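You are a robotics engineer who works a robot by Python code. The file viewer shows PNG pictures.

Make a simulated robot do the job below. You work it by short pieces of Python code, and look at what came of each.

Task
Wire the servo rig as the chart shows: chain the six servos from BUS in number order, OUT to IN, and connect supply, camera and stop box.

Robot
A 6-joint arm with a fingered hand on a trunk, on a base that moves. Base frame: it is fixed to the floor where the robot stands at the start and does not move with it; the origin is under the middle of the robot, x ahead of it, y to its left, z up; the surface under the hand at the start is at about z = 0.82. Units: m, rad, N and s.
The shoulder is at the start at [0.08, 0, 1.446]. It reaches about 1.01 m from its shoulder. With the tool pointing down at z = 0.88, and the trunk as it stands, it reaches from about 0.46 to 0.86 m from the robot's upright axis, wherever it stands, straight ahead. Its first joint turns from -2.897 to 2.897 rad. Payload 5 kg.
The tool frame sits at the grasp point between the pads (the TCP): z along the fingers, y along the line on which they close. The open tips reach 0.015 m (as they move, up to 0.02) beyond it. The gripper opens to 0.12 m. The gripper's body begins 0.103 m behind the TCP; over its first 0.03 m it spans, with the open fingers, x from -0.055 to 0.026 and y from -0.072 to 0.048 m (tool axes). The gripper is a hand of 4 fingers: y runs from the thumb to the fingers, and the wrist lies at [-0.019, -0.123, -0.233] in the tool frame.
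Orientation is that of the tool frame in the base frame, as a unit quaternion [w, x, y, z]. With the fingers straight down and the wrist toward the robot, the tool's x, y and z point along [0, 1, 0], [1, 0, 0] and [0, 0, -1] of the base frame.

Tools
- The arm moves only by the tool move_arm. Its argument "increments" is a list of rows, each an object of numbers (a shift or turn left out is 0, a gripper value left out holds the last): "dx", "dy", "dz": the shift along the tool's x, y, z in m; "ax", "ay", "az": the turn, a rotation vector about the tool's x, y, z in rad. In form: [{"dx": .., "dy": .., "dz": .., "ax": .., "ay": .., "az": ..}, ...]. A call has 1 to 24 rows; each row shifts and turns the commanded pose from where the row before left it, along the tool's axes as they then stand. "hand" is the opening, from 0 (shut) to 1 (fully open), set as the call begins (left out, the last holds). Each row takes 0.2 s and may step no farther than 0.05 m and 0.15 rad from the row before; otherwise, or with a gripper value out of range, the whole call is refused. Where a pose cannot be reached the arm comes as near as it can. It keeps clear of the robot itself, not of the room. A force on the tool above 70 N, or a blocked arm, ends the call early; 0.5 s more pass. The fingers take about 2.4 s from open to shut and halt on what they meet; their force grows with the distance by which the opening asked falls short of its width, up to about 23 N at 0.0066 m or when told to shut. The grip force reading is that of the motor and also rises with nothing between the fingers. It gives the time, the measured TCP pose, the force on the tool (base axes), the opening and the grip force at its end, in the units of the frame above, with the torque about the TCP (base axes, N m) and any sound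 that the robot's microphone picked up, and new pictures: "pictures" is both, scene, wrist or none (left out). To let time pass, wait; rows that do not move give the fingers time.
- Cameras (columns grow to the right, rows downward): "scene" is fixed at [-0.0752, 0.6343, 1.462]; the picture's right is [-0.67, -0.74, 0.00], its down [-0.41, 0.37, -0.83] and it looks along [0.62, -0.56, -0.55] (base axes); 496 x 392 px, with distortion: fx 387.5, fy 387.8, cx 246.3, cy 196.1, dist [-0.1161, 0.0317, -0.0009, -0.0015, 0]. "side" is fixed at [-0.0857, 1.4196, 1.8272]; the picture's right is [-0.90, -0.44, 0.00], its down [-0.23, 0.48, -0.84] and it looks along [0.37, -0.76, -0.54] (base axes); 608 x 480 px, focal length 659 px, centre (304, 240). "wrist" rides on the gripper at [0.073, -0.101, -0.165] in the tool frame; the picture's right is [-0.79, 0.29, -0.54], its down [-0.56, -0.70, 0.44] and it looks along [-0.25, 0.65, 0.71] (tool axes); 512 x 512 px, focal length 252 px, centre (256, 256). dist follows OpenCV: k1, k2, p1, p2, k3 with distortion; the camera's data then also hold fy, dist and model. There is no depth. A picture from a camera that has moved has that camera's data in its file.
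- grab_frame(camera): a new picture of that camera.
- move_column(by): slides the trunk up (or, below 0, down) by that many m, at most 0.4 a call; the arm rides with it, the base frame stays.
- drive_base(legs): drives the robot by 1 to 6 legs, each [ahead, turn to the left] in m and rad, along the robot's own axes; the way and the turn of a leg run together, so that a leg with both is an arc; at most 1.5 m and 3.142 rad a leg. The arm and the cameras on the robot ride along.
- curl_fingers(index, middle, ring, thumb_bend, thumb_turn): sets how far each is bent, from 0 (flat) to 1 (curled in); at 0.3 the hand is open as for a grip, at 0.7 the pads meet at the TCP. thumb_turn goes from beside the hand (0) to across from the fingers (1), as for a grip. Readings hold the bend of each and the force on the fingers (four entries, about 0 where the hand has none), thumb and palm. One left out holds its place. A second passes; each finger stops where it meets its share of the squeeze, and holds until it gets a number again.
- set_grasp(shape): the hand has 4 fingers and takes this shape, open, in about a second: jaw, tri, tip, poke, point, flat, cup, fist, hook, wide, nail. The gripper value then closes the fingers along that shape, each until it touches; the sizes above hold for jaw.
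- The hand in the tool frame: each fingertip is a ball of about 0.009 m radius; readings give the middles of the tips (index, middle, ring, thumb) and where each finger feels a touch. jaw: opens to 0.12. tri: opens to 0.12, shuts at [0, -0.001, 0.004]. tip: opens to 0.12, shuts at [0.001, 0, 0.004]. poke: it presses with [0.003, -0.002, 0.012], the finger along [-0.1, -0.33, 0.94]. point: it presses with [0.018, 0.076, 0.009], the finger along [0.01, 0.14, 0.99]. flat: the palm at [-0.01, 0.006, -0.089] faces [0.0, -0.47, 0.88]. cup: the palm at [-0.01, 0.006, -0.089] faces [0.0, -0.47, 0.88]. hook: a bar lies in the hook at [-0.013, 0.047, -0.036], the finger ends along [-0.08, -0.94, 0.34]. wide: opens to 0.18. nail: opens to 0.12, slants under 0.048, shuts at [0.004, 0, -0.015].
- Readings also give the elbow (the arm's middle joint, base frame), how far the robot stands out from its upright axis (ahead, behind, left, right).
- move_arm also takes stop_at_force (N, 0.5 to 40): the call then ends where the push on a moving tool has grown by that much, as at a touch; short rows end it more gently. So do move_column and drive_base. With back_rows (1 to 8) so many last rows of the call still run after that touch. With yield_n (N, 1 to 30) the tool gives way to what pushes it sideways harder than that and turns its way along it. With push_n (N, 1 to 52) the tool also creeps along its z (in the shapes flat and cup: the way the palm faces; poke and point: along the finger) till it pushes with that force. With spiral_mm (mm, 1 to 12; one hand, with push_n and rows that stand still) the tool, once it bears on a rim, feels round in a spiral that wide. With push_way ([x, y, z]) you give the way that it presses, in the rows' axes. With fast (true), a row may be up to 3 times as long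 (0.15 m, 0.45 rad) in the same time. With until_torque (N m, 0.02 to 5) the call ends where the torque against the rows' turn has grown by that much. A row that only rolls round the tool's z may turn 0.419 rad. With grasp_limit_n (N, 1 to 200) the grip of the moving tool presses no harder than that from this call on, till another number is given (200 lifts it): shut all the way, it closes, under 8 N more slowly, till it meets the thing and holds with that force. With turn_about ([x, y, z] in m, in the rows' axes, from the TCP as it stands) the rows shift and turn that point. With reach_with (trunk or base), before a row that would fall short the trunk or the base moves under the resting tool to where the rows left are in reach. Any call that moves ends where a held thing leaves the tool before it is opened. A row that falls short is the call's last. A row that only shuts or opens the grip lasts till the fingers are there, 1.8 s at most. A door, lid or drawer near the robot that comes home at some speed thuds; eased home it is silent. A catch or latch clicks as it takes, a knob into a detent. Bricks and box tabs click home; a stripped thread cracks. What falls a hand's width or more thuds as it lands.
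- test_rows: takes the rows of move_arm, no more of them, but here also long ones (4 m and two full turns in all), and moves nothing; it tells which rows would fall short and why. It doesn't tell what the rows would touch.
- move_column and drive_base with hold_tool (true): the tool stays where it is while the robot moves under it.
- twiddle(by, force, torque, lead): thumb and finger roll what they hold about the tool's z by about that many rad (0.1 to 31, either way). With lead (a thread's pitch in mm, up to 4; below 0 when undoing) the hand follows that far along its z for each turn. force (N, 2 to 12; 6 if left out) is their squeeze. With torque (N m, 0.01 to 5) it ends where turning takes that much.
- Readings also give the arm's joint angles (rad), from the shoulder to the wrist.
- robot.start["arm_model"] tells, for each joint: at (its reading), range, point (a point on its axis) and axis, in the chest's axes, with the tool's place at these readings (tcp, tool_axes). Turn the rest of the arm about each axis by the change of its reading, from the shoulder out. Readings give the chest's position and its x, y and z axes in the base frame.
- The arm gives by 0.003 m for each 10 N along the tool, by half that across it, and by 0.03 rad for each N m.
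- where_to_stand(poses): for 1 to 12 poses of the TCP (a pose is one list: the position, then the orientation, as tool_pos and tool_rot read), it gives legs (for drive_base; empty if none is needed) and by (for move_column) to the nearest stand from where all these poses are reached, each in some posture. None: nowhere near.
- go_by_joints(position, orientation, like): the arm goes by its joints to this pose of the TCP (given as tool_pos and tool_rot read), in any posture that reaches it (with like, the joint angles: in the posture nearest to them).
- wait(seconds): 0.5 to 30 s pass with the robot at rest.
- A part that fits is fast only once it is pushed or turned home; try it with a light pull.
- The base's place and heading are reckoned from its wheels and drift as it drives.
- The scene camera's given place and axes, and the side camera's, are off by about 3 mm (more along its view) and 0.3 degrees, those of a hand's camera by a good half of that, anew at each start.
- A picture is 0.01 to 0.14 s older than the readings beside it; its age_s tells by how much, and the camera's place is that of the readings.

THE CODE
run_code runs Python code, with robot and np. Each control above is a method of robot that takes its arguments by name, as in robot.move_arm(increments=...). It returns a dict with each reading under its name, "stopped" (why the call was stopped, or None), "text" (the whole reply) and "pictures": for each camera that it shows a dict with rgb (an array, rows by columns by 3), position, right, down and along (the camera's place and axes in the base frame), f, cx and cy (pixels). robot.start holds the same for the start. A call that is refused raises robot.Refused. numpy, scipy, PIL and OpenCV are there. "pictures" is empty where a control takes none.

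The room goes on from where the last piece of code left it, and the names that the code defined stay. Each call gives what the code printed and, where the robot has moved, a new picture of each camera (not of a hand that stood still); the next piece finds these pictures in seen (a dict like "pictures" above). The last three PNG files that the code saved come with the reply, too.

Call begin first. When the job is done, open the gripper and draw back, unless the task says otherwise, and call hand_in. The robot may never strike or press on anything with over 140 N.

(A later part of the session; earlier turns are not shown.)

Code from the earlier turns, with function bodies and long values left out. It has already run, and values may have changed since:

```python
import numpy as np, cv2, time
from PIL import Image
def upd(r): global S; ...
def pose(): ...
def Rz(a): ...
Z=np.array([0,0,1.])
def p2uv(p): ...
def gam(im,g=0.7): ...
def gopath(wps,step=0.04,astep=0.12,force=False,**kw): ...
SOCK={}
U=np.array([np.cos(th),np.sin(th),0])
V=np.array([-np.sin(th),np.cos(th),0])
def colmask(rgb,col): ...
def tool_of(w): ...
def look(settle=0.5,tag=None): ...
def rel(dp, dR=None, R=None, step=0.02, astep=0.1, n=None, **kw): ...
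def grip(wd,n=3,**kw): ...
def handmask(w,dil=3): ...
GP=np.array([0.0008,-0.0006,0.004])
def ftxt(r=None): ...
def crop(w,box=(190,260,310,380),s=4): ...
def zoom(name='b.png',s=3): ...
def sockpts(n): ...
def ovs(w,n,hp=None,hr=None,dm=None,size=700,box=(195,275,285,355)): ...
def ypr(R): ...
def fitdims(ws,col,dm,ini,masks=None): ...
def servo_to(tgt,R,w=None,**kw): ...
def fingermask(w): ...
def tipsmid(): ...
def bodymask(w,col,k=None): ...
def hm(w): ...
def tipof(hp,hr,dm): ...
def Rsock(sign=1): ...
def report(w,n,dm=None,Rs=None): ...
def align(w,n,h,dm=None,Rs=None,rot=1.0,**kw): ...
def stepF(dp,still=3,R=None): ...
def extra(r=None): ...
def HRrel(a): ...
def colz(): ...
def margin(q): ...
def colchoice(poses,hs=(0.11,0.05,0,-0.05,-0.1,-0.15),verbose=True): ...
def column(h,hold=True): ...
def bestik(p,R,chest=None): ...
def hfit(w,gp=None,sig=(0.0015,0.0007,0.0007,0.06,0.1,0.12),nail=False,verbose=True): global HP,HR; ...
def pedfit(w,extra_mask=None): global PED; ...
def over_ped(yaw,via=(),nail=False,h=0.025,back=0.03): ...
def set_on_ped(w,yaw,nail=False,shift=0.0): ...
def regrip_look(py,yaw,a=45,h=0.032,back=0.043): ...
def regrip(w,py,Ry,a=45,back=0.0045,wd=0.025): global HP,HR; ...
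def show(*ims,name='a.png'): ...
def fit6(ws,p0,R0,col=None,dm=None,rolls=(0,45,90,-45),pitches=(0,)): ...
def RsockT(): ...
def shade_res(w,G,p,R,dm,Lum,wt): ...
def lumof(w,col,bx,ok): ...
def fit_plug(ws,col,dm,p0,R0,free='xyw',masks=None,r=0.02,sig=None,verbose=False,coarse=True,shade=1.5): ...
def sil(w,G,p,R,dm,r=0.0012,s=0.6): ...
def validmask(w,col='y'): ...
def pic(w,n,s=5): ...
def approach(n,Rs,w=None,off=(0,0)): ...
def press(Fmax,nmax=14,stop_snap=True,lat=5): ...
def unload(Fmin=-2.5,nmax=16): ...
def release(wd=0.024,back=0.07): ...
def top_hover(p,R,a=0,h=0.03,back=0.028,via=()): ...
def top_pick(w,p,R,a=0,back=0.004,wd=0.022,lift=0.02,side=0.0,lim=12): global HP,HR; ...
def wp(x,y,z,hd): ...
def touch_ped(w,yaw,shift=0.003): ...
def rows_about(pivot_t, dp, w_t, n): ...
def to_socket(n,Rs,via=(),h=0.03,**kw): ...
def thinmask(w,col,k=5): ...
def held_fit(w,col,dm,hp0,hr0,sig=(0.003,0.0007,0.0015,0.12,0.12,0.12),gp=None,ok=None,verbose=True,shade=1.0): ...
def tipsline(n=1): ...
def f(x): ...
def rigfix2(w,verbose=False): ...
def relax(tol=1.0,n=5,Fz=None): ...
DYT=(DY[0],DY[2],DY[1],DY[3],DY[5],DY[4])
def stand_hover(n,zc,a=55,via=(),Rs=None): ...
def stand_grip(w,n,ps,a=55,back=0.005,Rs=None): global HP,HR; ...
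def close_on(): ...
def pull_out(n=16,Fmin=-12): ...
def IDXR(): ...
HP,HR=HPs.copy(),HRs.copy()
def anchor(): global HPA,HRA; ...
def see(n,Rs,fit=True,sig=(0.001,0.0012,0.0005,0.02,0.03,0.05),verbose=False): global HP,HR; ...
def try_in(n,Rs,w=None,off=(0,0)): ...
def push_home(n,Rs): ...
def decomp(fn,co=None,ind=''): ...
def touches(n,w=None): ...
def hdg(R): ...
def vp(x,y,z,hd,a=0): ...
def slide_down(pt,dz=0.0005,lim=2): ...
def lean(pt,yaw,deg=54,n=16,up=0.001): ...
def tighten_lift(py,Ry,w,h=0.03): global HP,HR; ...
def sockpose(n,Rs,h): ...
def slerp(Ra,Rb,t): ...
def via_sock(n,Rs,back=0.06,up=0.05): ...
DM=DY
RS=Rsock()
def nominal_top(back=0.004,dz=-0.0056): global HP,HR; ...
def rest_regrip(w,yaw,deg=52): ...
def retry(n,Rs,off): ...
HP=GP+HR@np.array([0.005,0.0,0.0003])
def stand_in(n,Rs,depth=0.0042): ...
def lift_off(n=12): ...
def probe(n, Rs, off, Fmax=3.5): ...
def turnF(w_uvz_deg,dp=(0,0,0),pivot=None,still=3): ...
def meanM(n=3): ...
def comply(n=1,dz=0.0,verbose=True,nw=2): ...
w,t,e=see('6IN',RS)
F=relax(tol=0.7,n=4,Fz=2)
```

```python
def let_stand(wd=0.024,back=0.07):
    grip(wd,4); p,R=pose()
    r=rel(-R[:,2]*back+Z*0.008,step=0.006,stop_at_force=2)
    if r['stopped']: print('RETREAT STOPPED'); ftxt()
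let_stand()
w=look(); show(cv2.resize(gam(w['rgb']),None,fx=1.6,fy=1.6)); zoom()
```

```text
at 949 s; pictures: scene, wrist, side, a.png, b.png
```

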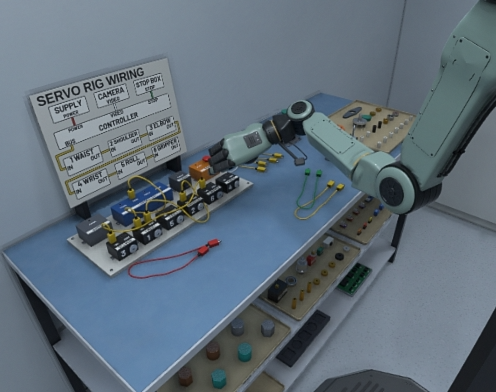

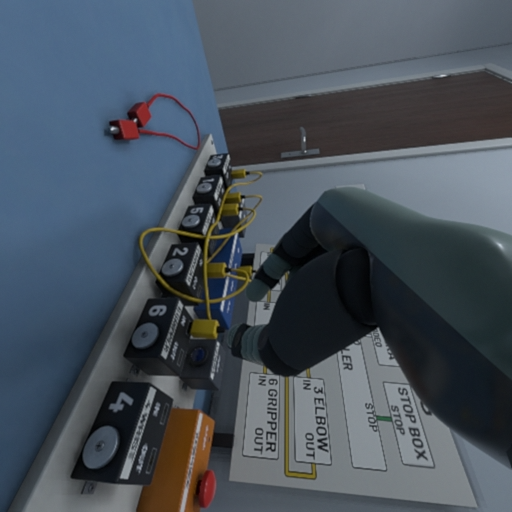

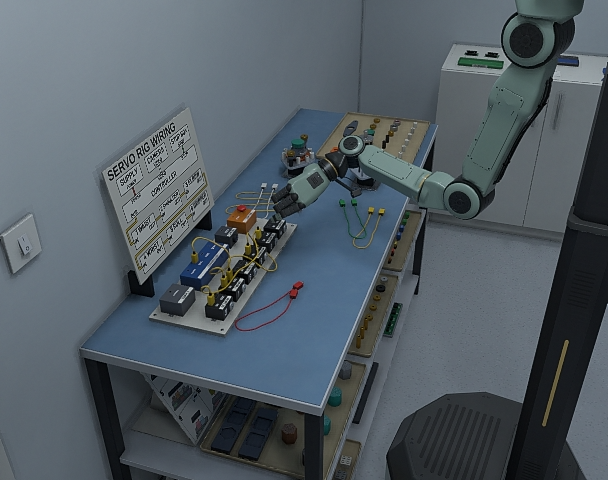

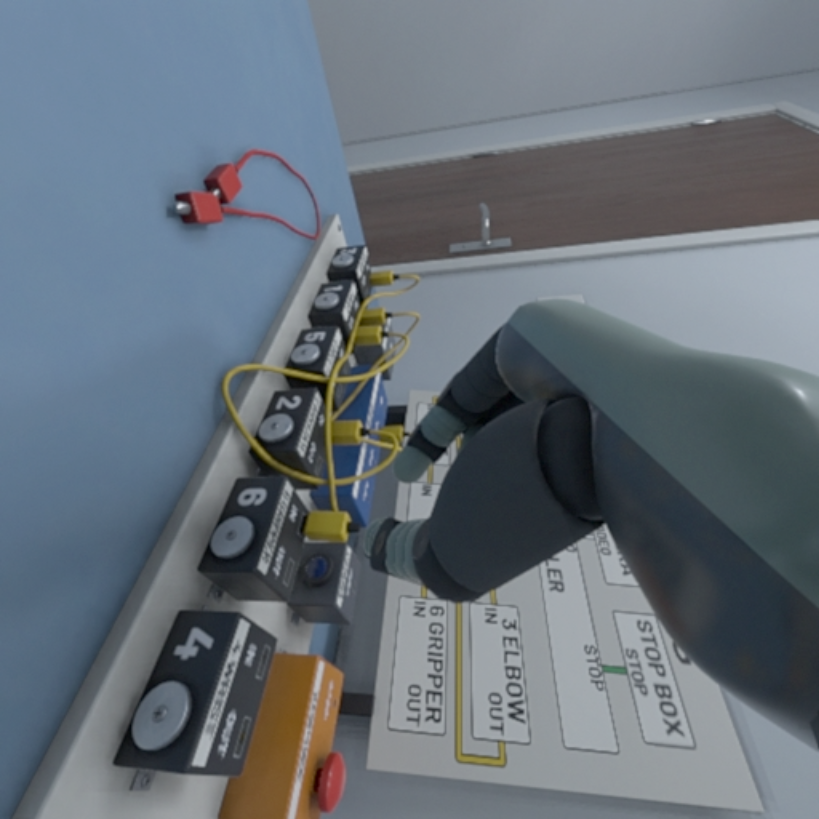

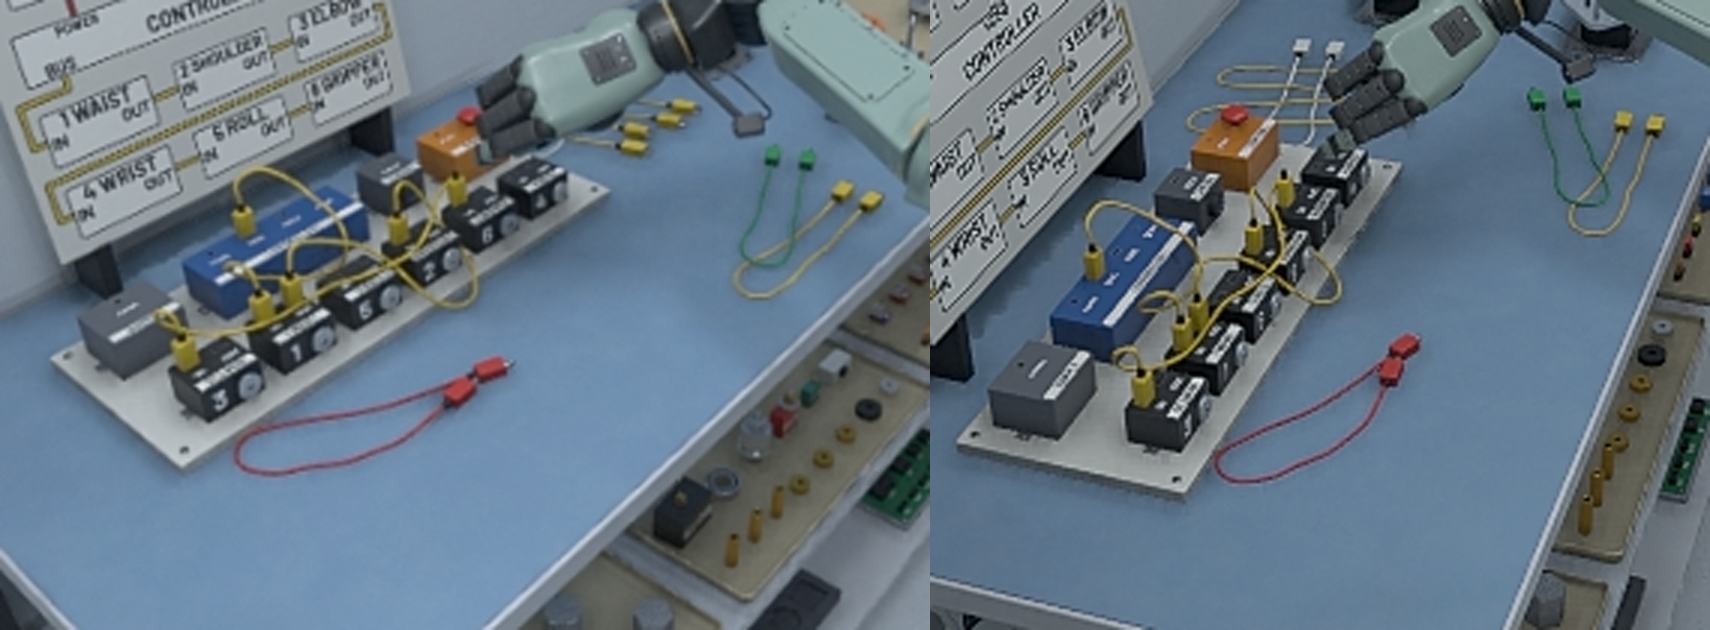

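```python
DM=DYT; RS=RsockT()
def tpose(n,z,a=55,back=0.0):
    Rt=RsockT()@HRrel(np.radians(a)).T; return (SOCK[n]+Z*z-Rt@GP-Rt[:,2]*back,Rt)
h=colchoice([tpose('6IN',0.022),tpose('6IN',0.022,back=0.1),tpose('2OUT',0.015),tpose('2OUT',0.06)])
p,R=pose()
gopath([(p+Z*0.05,R)]); column(h)
p,R=pose(); pe,Re=tpose('6IN',0.022,back=0.12)
w,ps,im=stand_hover('6IN',0.0177,via=[((p+pe)/2+Z*0.02,slerp(R,Re,0.5)),(pe,Re)])
ftxt(); show(im,cv2.resize(gam(w['rgb'][156:456,106:406]),None,fx=3,fy=3,interpolation=cv2.INTER_CUBIC))
```

```text
0.11 [0.62 0.68 0.51 0.69]
0.05 [0.64 0.69 0.68 0.67]
0 [0.63 0.59 0.67 0.68]
-0.05 [0.65 0.49 0.67 0.58]
-0.1 [0.59 0.39 0.57 0.48]
-0.15 [0.47 0.3  0.47 0.39]
rigfix [('cP', 0.98), ('cV', 0.97), ('cS', 0.94), ('camV', 0.92)] [ 0.44  1.27 -0.38] 0.29
stands at [ 0.   0.  17.7] cost 49
t 960.0 pos [0.6964, 0.117, 0.9203] F [0.15, -0.26, 0.15] M [0.0, -0.02, 0.02] w 0.0259 gf 0.1 ff [0.0, 0.1, 0.0, 0.0, 0.0, 0.0] tips [0.0003, 0.0203, 0.0039] [-0.0002, -0.0231, 0.003] touch None stop None []
at 960 s; pictures: scene, wrist, side, a.png
```

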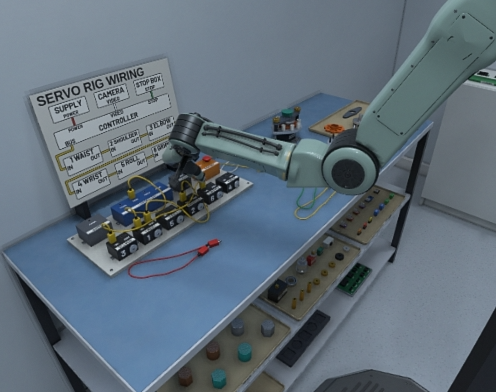

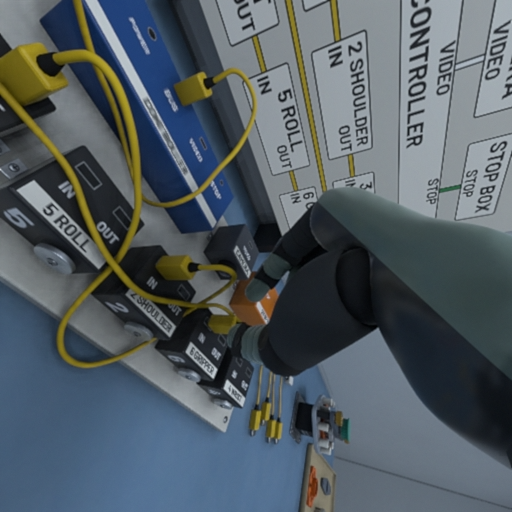

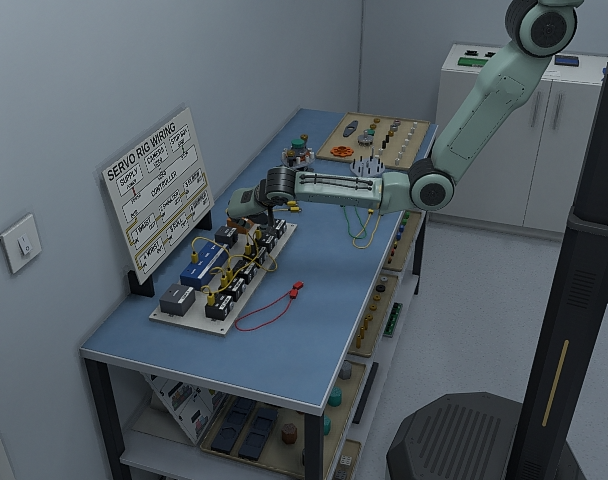

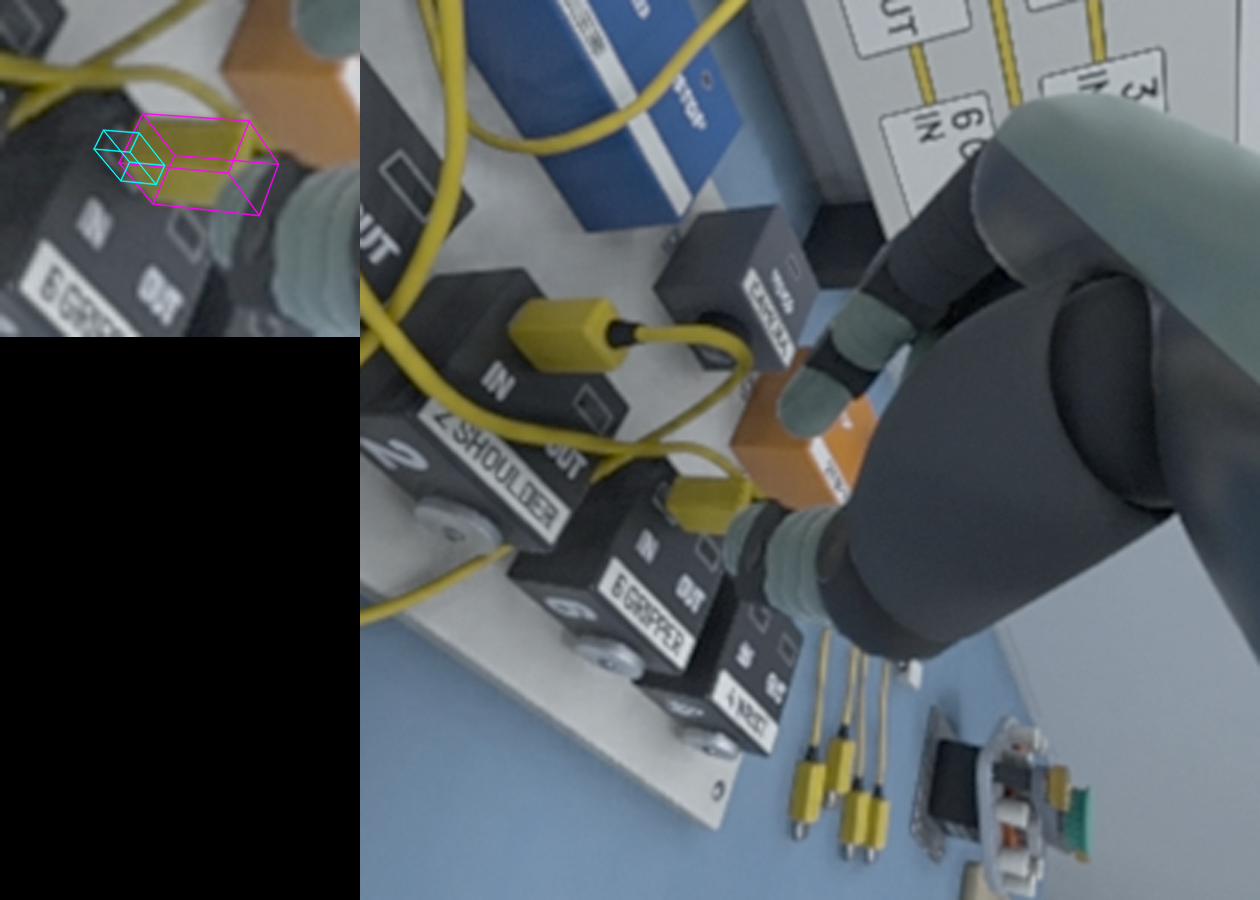

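```python
def carve(ws,u0,u1,v0,v1,z0,z1,res=0.0015,col='y',need=None,thr=0.35):
    us=np.arange(u0,u1,res); vs=np.arange(v0,v1,res); zs=np.arange(z0,z1,res)
    G=np.stack(np.meshgrid(us,vs,zs,indexing='ij'),-1).reshape(-1,3); X=G[:,:1]*U+G[:,1:2]*V+G[:,2:]*Z
    cnt=np.zeros(len(X),int)
    for w_ in ws:
        m=cv2.dilate((colmask(w_['rgb'],col)>thr).astype(np.uint8),np.ones((2,2),np.uint8))>0
        unk=handmask(w_)>0
        d=X-w_['position']; zc=d@w_['along']; px=np.round(w_['cx']+w_['f']*(d@w_['right'])/zc).astype(int); py=np.round(w_['cy']+w_['f']*(d@w_['down'])/zc).astype(int)
        ins=(px>=0)&(px<512)&(py>=0)&(py<512)&(zc>0.02); px=np.clip(px,0,511); py=np.clip(py,0,511)
        y=m[py,px]&ins; ok=y|~ins|unk[py,px]
        X=X[ok]; G=G[ok]; cnt=(cnt+y)[ok]
    return G[cnt>=(need or len(ws)-1)]
def plotG(G,u0,u1,v0,v1,z0,z1,s=5000,name='c.png'):
    Wd=int((v1-v0)*s); H1=int((u1-u0)*s); H2=int((z1-z0)*s); im=np.full((H1+H2+10,Wd,3),255,np.uint8)
    cm=lambda t: cv2.applyColorMap(np.uint8([[np.clip(t,0,1)*255]]),cv2.COLORMAP_JET)[0,0][::-1].tolist()
    for u_ in np.arange(np.ceil(u0*100)/100,u1,0.01): cv2.line(im,(0,int((u1-u_)*s)),(Wd,int((u1-u_)*s)),(225,225,225)); cv2.putText(im,'%.2f'%u_,(0,int((u1-u_)*s)),0,0.4,(0,0,0))
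    for z_ in np.arange(np.ceil(z0*100)/100,z1,0.01): cv2.line(im,(0,H1+10+int((z1-z_)*s)),(Wd,H1+10+int((z1-z_)*s)),(225,225,225)); cv2.putText(im,'%.2f'%z_,(0,H1+10+int((z1-z_)*s)),0,0.4,(0,0,0))
    for v_ in np.arange(np.ceil(v0*50)/50,v1,0.02): cv2.line(im,(int((v1-v_)*s),0),(int((v1-v_)*s),H1+H2+10),(225,225,225)); cv2.putText(im,'%.2f'%v_,(int((v1-v_)*s),12),0,0.4,(0,0,0))
    for g in G[np.argsort(G[:,2])]: cv2.circle(im,(int((v1-g[1])*s),int((u1-g[0])*s)),3,cm((g[2]-z0)/(z1-z0)),-1)
    for g in G[np.argsort(-G[:,0])]: cv2.circle(im,(int((v1-g[1])*s),H1+10+int((z1-g[2])*s)),3,cm((g[0]-u0)/(u1-u0)),-1)
    for n_,X in SOCK.items():
        a=p2uv(X); cv2.rectangle(im,(int((v1-a[1]-0.0077)*s),int((u1-a[0]-0.0058)*s)),(int((v1-a[1]+0.0077)*s),int((u1-a[0]+0.0058)*s)),(0,0,0)); cv2.putText(im,n_,(int((v1-a[1])*s)-15,int((u1-a[0]-0.008)*s)),0,0.45,(0,0,0))
    Image.fromarray(im).save(name)
wA=w; ws=[wA]
p0_,R0_=pose()
for d_,dR in [(-U*0.035+Z*0.03,Rz(0.25)),(U*0.02+Z*0.04-V*0.03,Rz(-0.15)),(-U*0.03+Z*0.05-V*0.07,Rz(0.5))]:
    gopath([(pose()[0]*0+p0_+d_,dR@R0_)],step=0.02); w_=look(); w_,k=rigfix2(w_); ws.append(w_)
bx=(0.64,0.75,-0.03,0.17,0.86,0.94)
G=carve(ws,*bx); print(len(G)); plotG(G,*bx)
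show(*[cv2.resize(gam(w_['rgb'][150:450,50:350]),None,fx=1.6,fy=1.6) for w_ in ws[1:]])
```

```text
18040
at 966 s; pictures: scene, wrist, side, c.png, a.png
```

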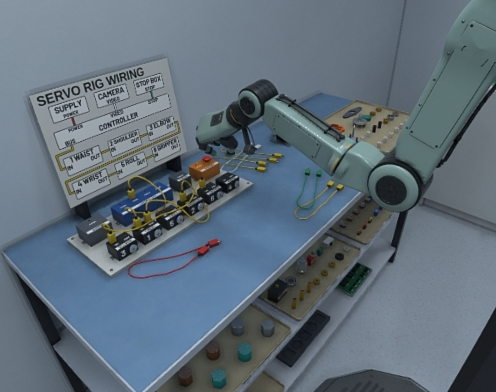

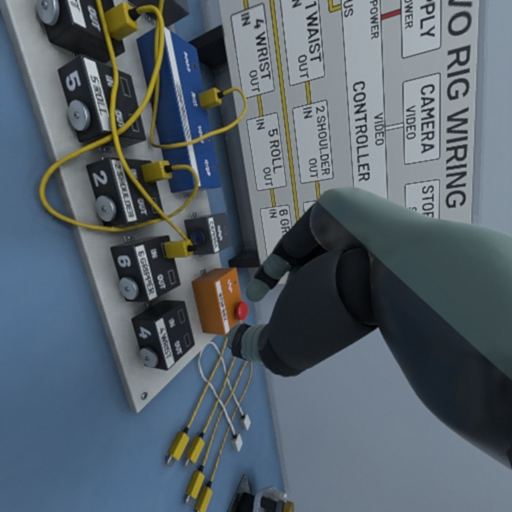

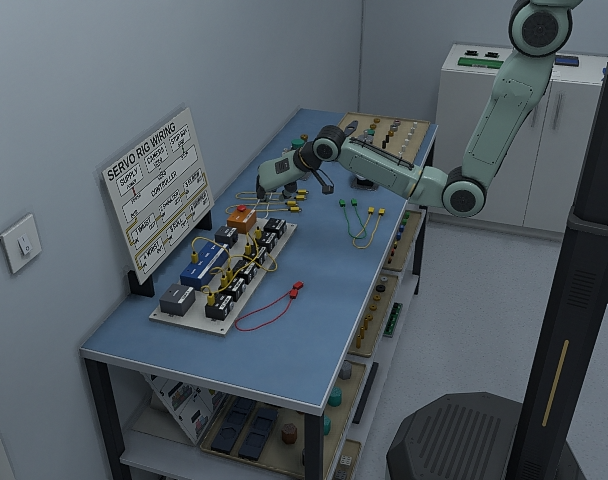

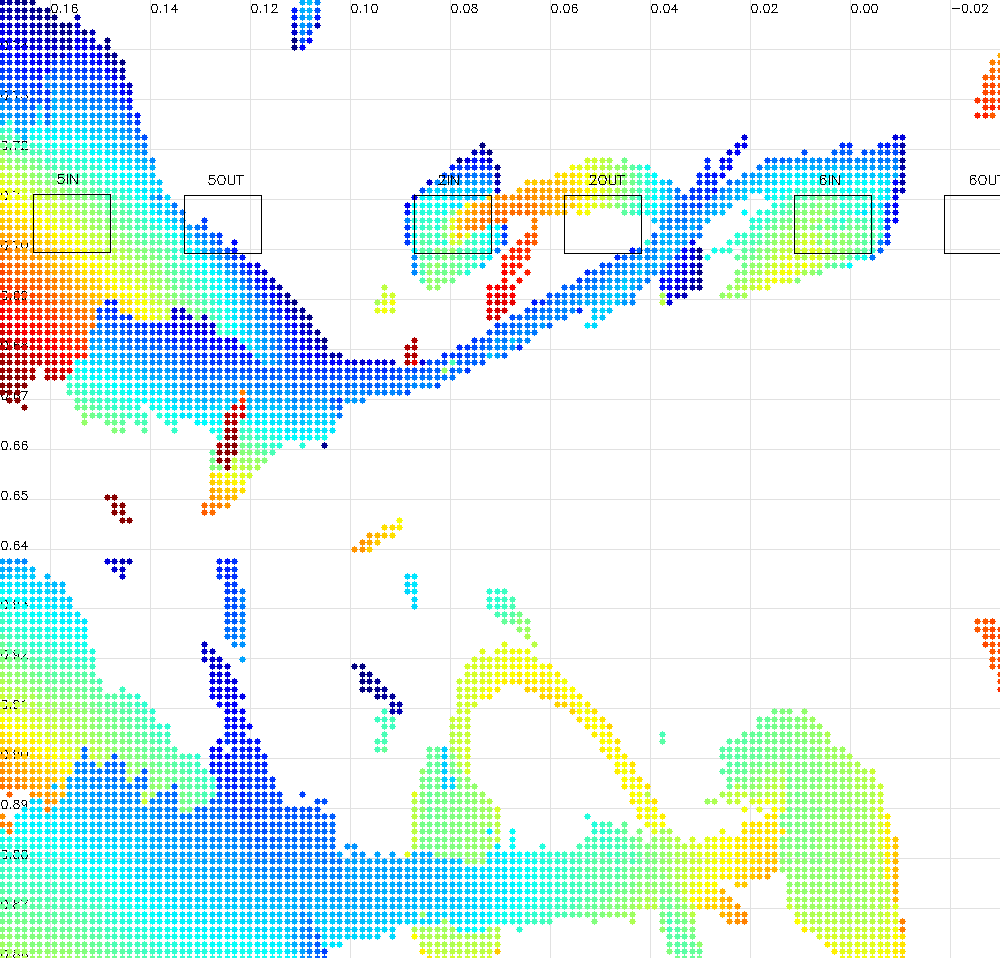

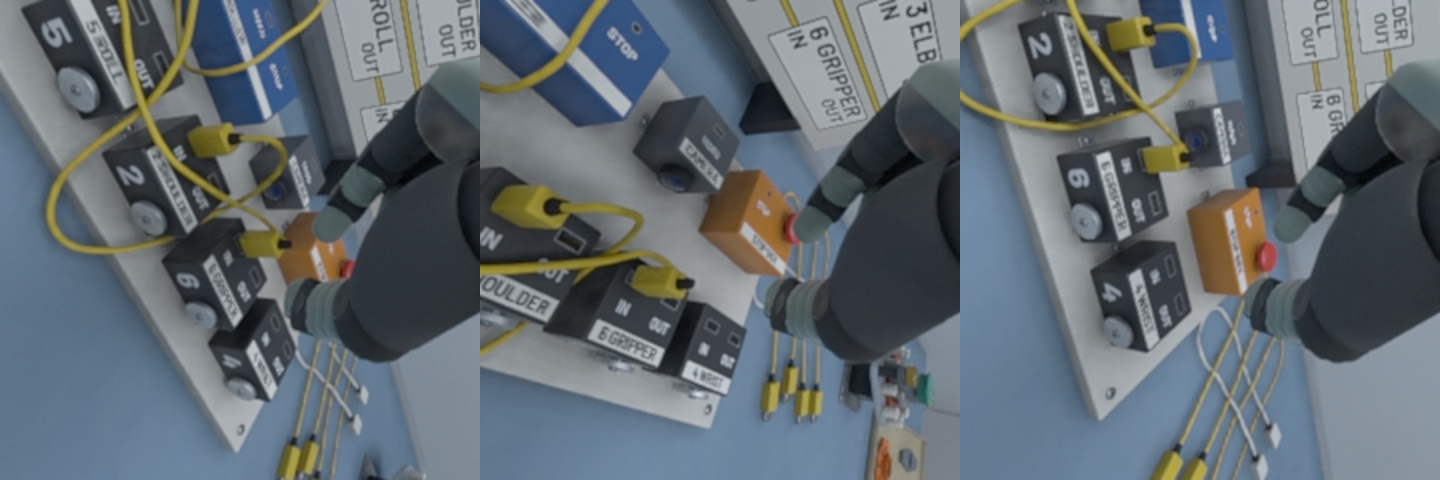

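```python
w,ps,im=stand_hover('6IN',0.0177,via=[tpose('6IN',0.022,back=0.07)])
w,im2=stand_grip(w,'6IN',ps); ftxt()
show(im2,crop(w,(150,240,330,400),4))
```

```text
rigfix [('cP', 0.98), ('cV', 0.96), ('cS', 0.94), ('camV', 0.92)] [0.57 0.24 0.16] 0.33
stands at [ 0.  0. 18.] cost 55
off mm [ 0.4 -0.1  0.4]
t 977.1 pos [0.6984, 0.0965, 0.8921] F [-0.2, -0.11, 0.17] M [0.0, 0.02, -0.03] w 0.0259 gf 0.1 ff [0.1, 0.0, 0.0, 0.0, 0.1, 0.0] tips [0.0003, 0.0203, 0.0039] [-0.0002, -0.0231, 0.003] touch None stop None []
at 977 s; pictures: scene, wrist, side, a.png
```

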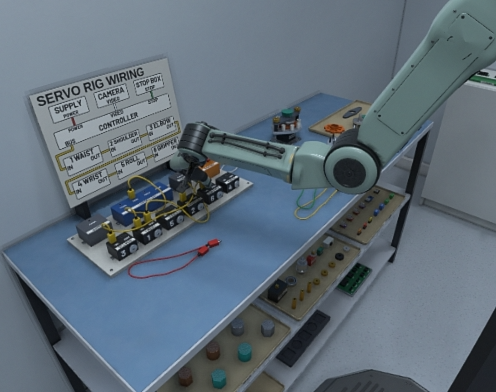

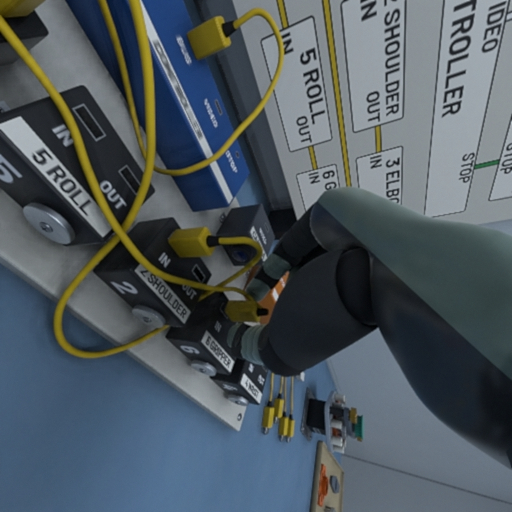

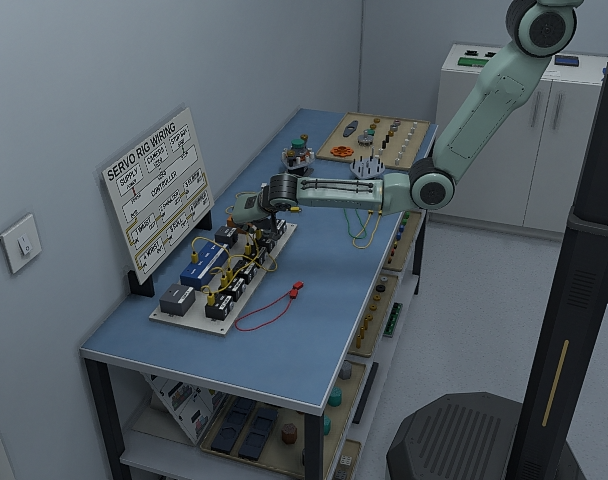

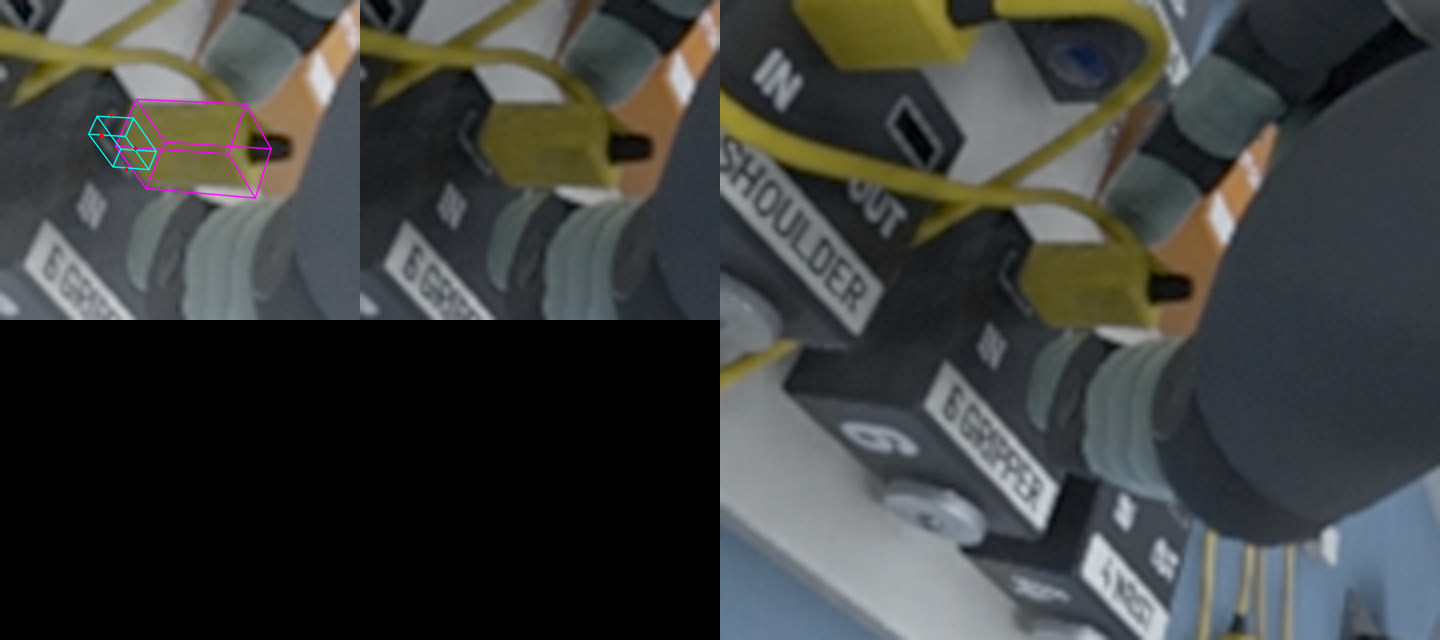

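```python
GLIM=12
close_on(); w=look(); w,k=rigfix2(w); print(touches('6IN',w)); print(*[x_.round(3) for x_ in meanM()])
show(pic(w,'6IN',5),crop(w,(150,240,330,400),3))
```

```text
relaxed [-0.6  0.1  0.6]
relaxed [ 0.2 -0.7  0.1]
t 983.7 pos [0.696, 0.096, 0.892] F [0.26, -0.67, 0.13] M [-0.02, 0.0, -0.03] w 0.0071 gf 11.9 ff [11.1, 0.1, 0.0, 0.1, 11.4, 0.1] tips [0.002, 0.0143, 0.0046] [-0.0006, -0.0118, 0.0028] touch [[0.0022, 0.0069, 0.005], None, None, [-0.0006, -0.0042, 0.0036]] stop None []
[[7.6, 0.5, 21.5], [-3.7, -0.5, 23.7]]
[-0.089 -0.14   0.283] [-0.015  0.003 -0.003]
at 986 s; pictures: scene, wrist, side, a.png
```

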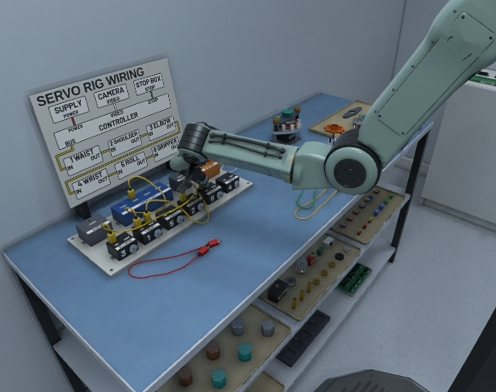

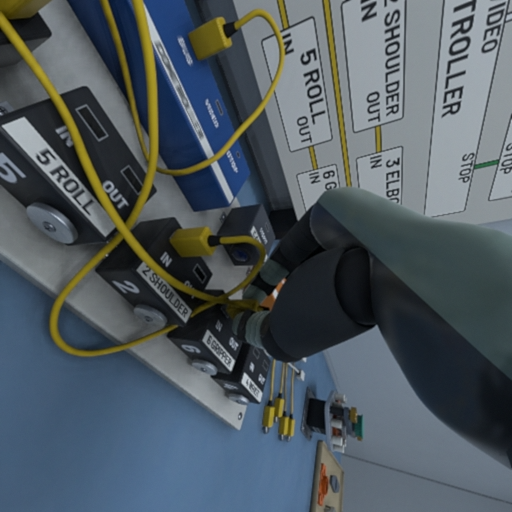

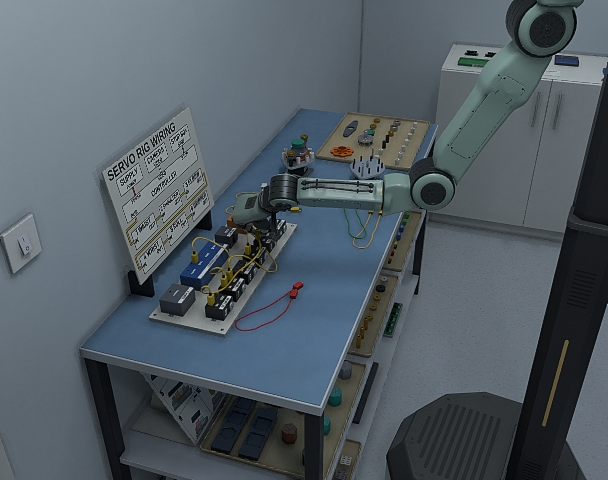

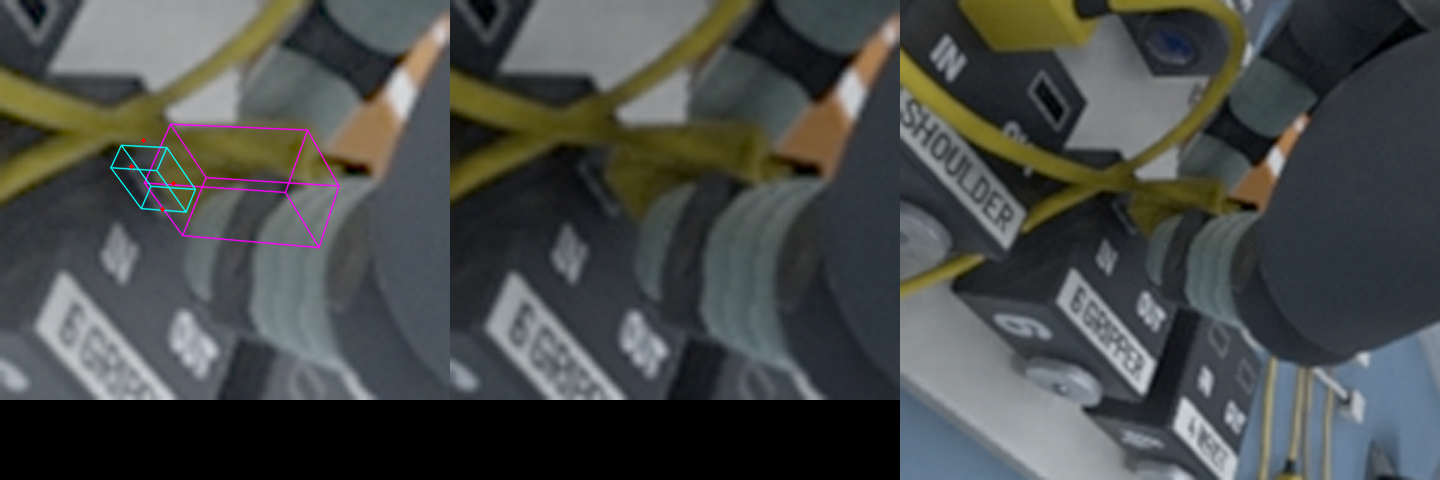

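```python
def learn_pose(n,ps,Rs):
    global HP,HR
    Hs=[]
    for i in range(2):
        w=look(); w,k=rigfix2(w,True); p,R=tool_of(w); Hs.append(R.T@(ps-p))
    print('HP old',(HP*1000).round(1),'new',(np.array(Hs)*1000).round(1).tolist(),'tips mid',(tipsmid()*1000).round(1))
    HP=np.mean(Hs,0); HR=R.T@Rs; anchor(); return w
w=learn_pose('6IN',ps,RS); im1=pic(w,'6IN',4)
F=pull_out(); rel([0,0,0.006],step=0.003)
w,t,e=see('6IN',RS,fit=False,verbose=True); ftxt()
show(im1,pic(w,'6IN',4))
```

```text
rigfix [('2OUT', 0.76), ('cV', 0.96), ('cS', 0.96)] [ 1.01  0.82 -0.14] 0.09
rigfix [('2OUT', 0.76), ('cV', 0.96), ('cS', 0.96)] [ 1.02  0.83 -0.14] 0.1
HP old [ 4.  -1.   8.4] new [[3.4, -0.1, 8.6], [3.4, -0.1, 8.6]] tips mid [0.7 1.3 3.7]
pull 0.1/92.2 -0.8/92.3 -0.9/93.2 -0.1/95.3 -0.3/96.6 -0.4/96.7 -0.4/96.8 -0.1/99.2 F [-0.4 -0.2 -0.1]
rigfix [('6IN', 0.78), ('cV', 0.96), ('cS', 0.97), ('camV', 0.92)] [0.84 0.45 0.05] 0.09
tip-socket uvz mm [-0.08 -0.05  9.95] tilt about u,v,z deg [ 0.1 -0.1 -0.1]
t 995.3 pos [0.6967, 0.0974, 0.9051] F [0.05, 0.0, -0.15] M [0.01, 0.01, 0.0] w 0.007 gf 11.6 ff [11.2, 0.0, 0.0, 0.1, 11.2, 0.1] tips [0.002, 0.0143, 0.0046] [-0.0006, -0.0118, 0.0028] touch [[0.0018, 0.0081, 0.005], None, None, [-0.0002, -0.0041, 0.004]] stop None []
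at 995 s; pictures: scene, wrist, side, a.png
```

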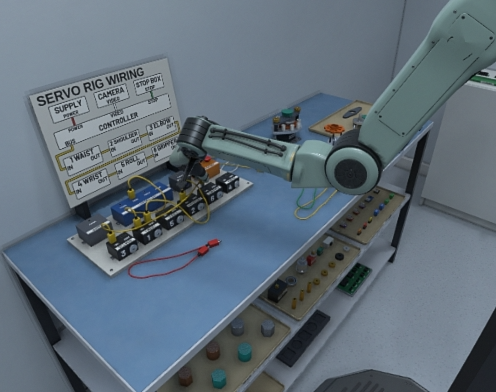

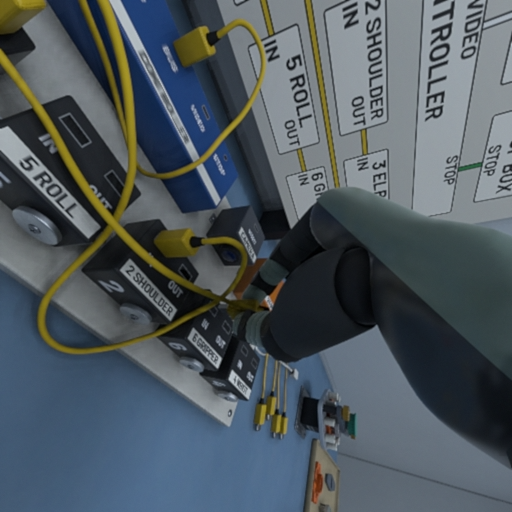

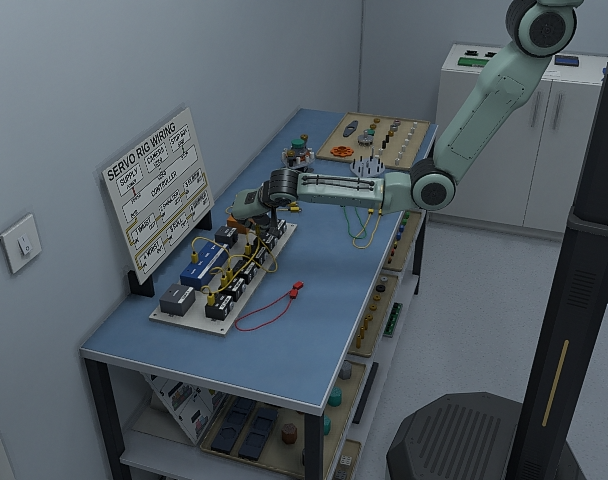

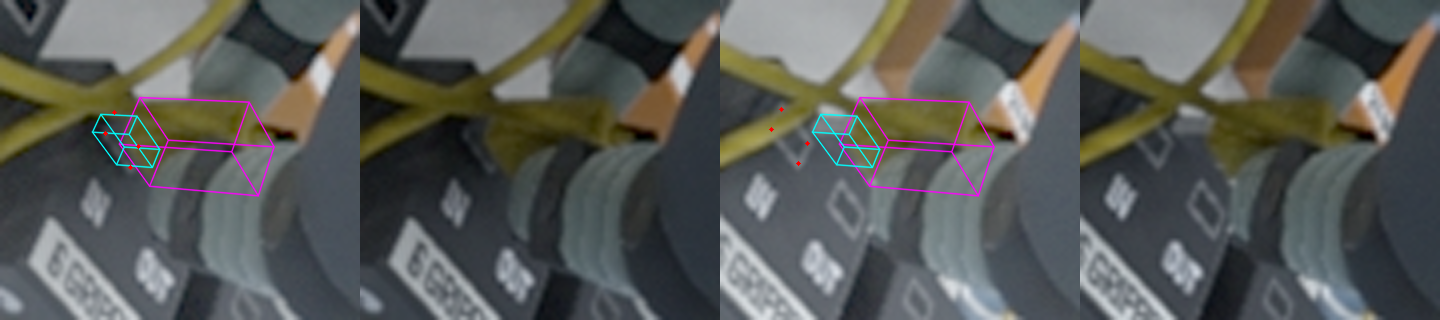

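```python
def views_about(angs=(0.35,-0.3),piv=None):
    p0_,R0_=pose(); piv=HP if piv is None else piv; c=p0_+R0_@piv
    w_=look(); w_,k=rigfix2(w_); ws=[w_]
    for a_ in angs:
        R_=Rz(a_)@R0_; gopath([(c-R_@piv,R_)],step=0.02); w_=look(); w_,k=rigfix2(w_); ws.append(w_)
    gopath([(p0_,R0_)],step=0.02)
    return ws
rel(Z*0.05-U*0.02,step=0.008,stop_at_force=2); ftxt()
ws=views_about((0.5,-0.2))
bx=(0.62,0.75,-0.03,0.12,0.86,0.96)
G=carve(ws,*bx,need=3); print(len(G)); plotG(G,*bx,s=4000)
show(*[cv2.resize(gam(w_['rgb'][150:450,20:320]),None,fx=1.6,fy=1.6) for w_ in ws])
```

```text
t 997.8 pos [0.6774, 0.094, 0.9541] F [0.0, -0.2, -0.1] M [0.02, 0.0, 0.0] w 0.007 gf 12.6 ff [11.2, 0.0, 0.0, 0.0, 11.2, 0.0] tips [0.002, 0.0143, 0.0046] [-0.0006, -0.0118, 0.0028] touch [[0.002, 0.0077, 0.0048], None, None, [0.0002, -0.0041, 0.0036]] stop None []
24521
at 1003 s; pictures: scene, wrist, side, c.png, a.png
```

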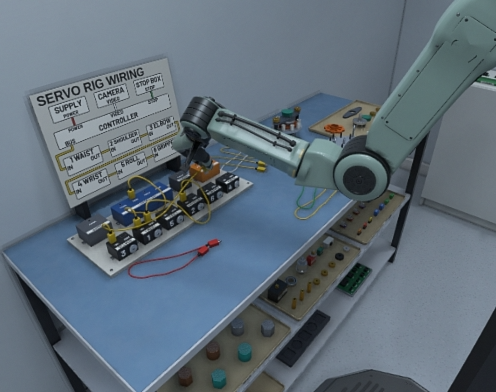

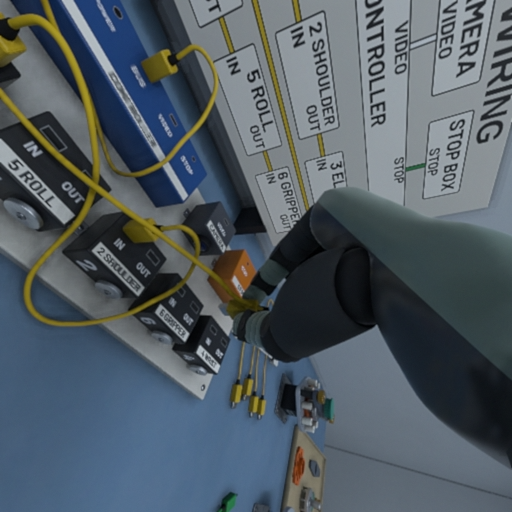

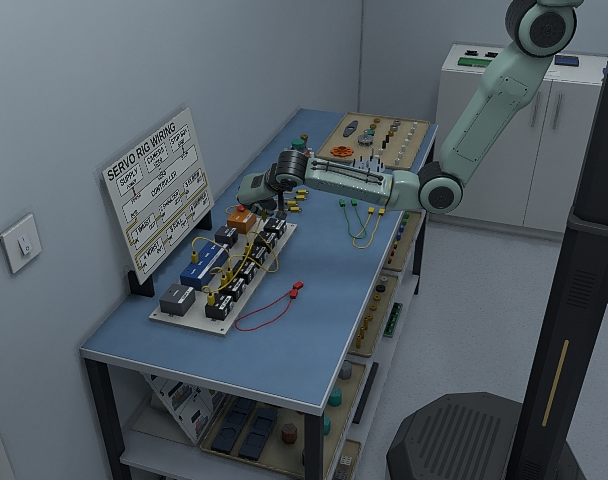

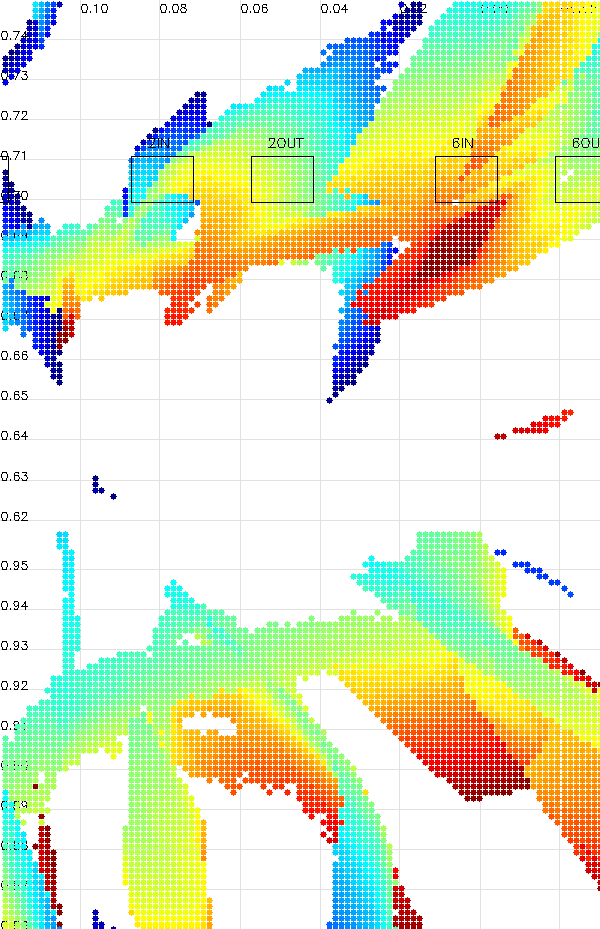

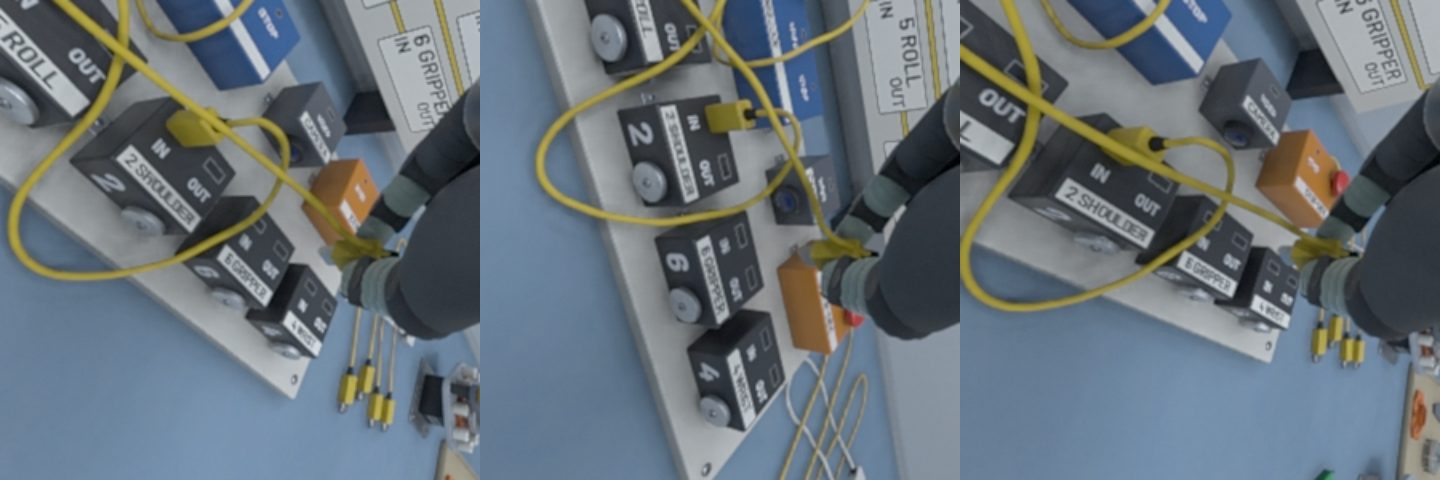

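```python
def sp(n,Rs,h,du=0,dv=0):
    p,R=sockpose(n,Rs,h); return (p+U*du+V*dv,R)
gopath([sp('2OUT',RS,0.055,-0.04,0.002),sp('2OUT',RS,0.007,-0.04,0.002)],step=0.008,stop_at_force=2.5)
w=look(); im0=crop(w,(110,220,310,400),3)
gopath([sp('2OUT',RS,0.007,0.003,0.0),sp('2OUT',RS,0.007,0.0,0.0)],step=0.004,stop_at_force=2.5)
w,t,e=see('2OUT',RS,fit=False,verbose=True); ftxt()
show(im0,crop(w,(110,220,310,400),3),ovs(w,'2OUT',dm=DM,size=450))
```

```text
rigfix [('5IN', 0.95), ('5OUT', 0.9), ('cP', 0.98), ('cV', 0.95), ('cS', 0.74)] [ 0.87  0.7  -0.49] 0.33
tip-socket uvz mm [ 0.41 -0.79  7.7 ] tilt about u,v,z deg [0.2 0.1 0.1]
t 1011.5 pos [0.6921, 0.1409, 0.902] F [-0.26, -0.31, 0.24] M [0.02, -0.04, -0.03] w 0.007 gf 12.2 ff [11.2, 0.1, 0.1, 0.0, 11.3, 0.1] tips [0.002, 0.0143, 0.0046] [-0.0006, -0.0118, 0.0028] touch [[0.0017, 0.007, 0.0051], None, None, [0.001, -0.0041, 0.0039]] stop None []
at 1012 s; pictures: scene, wrist, side, a.png
```

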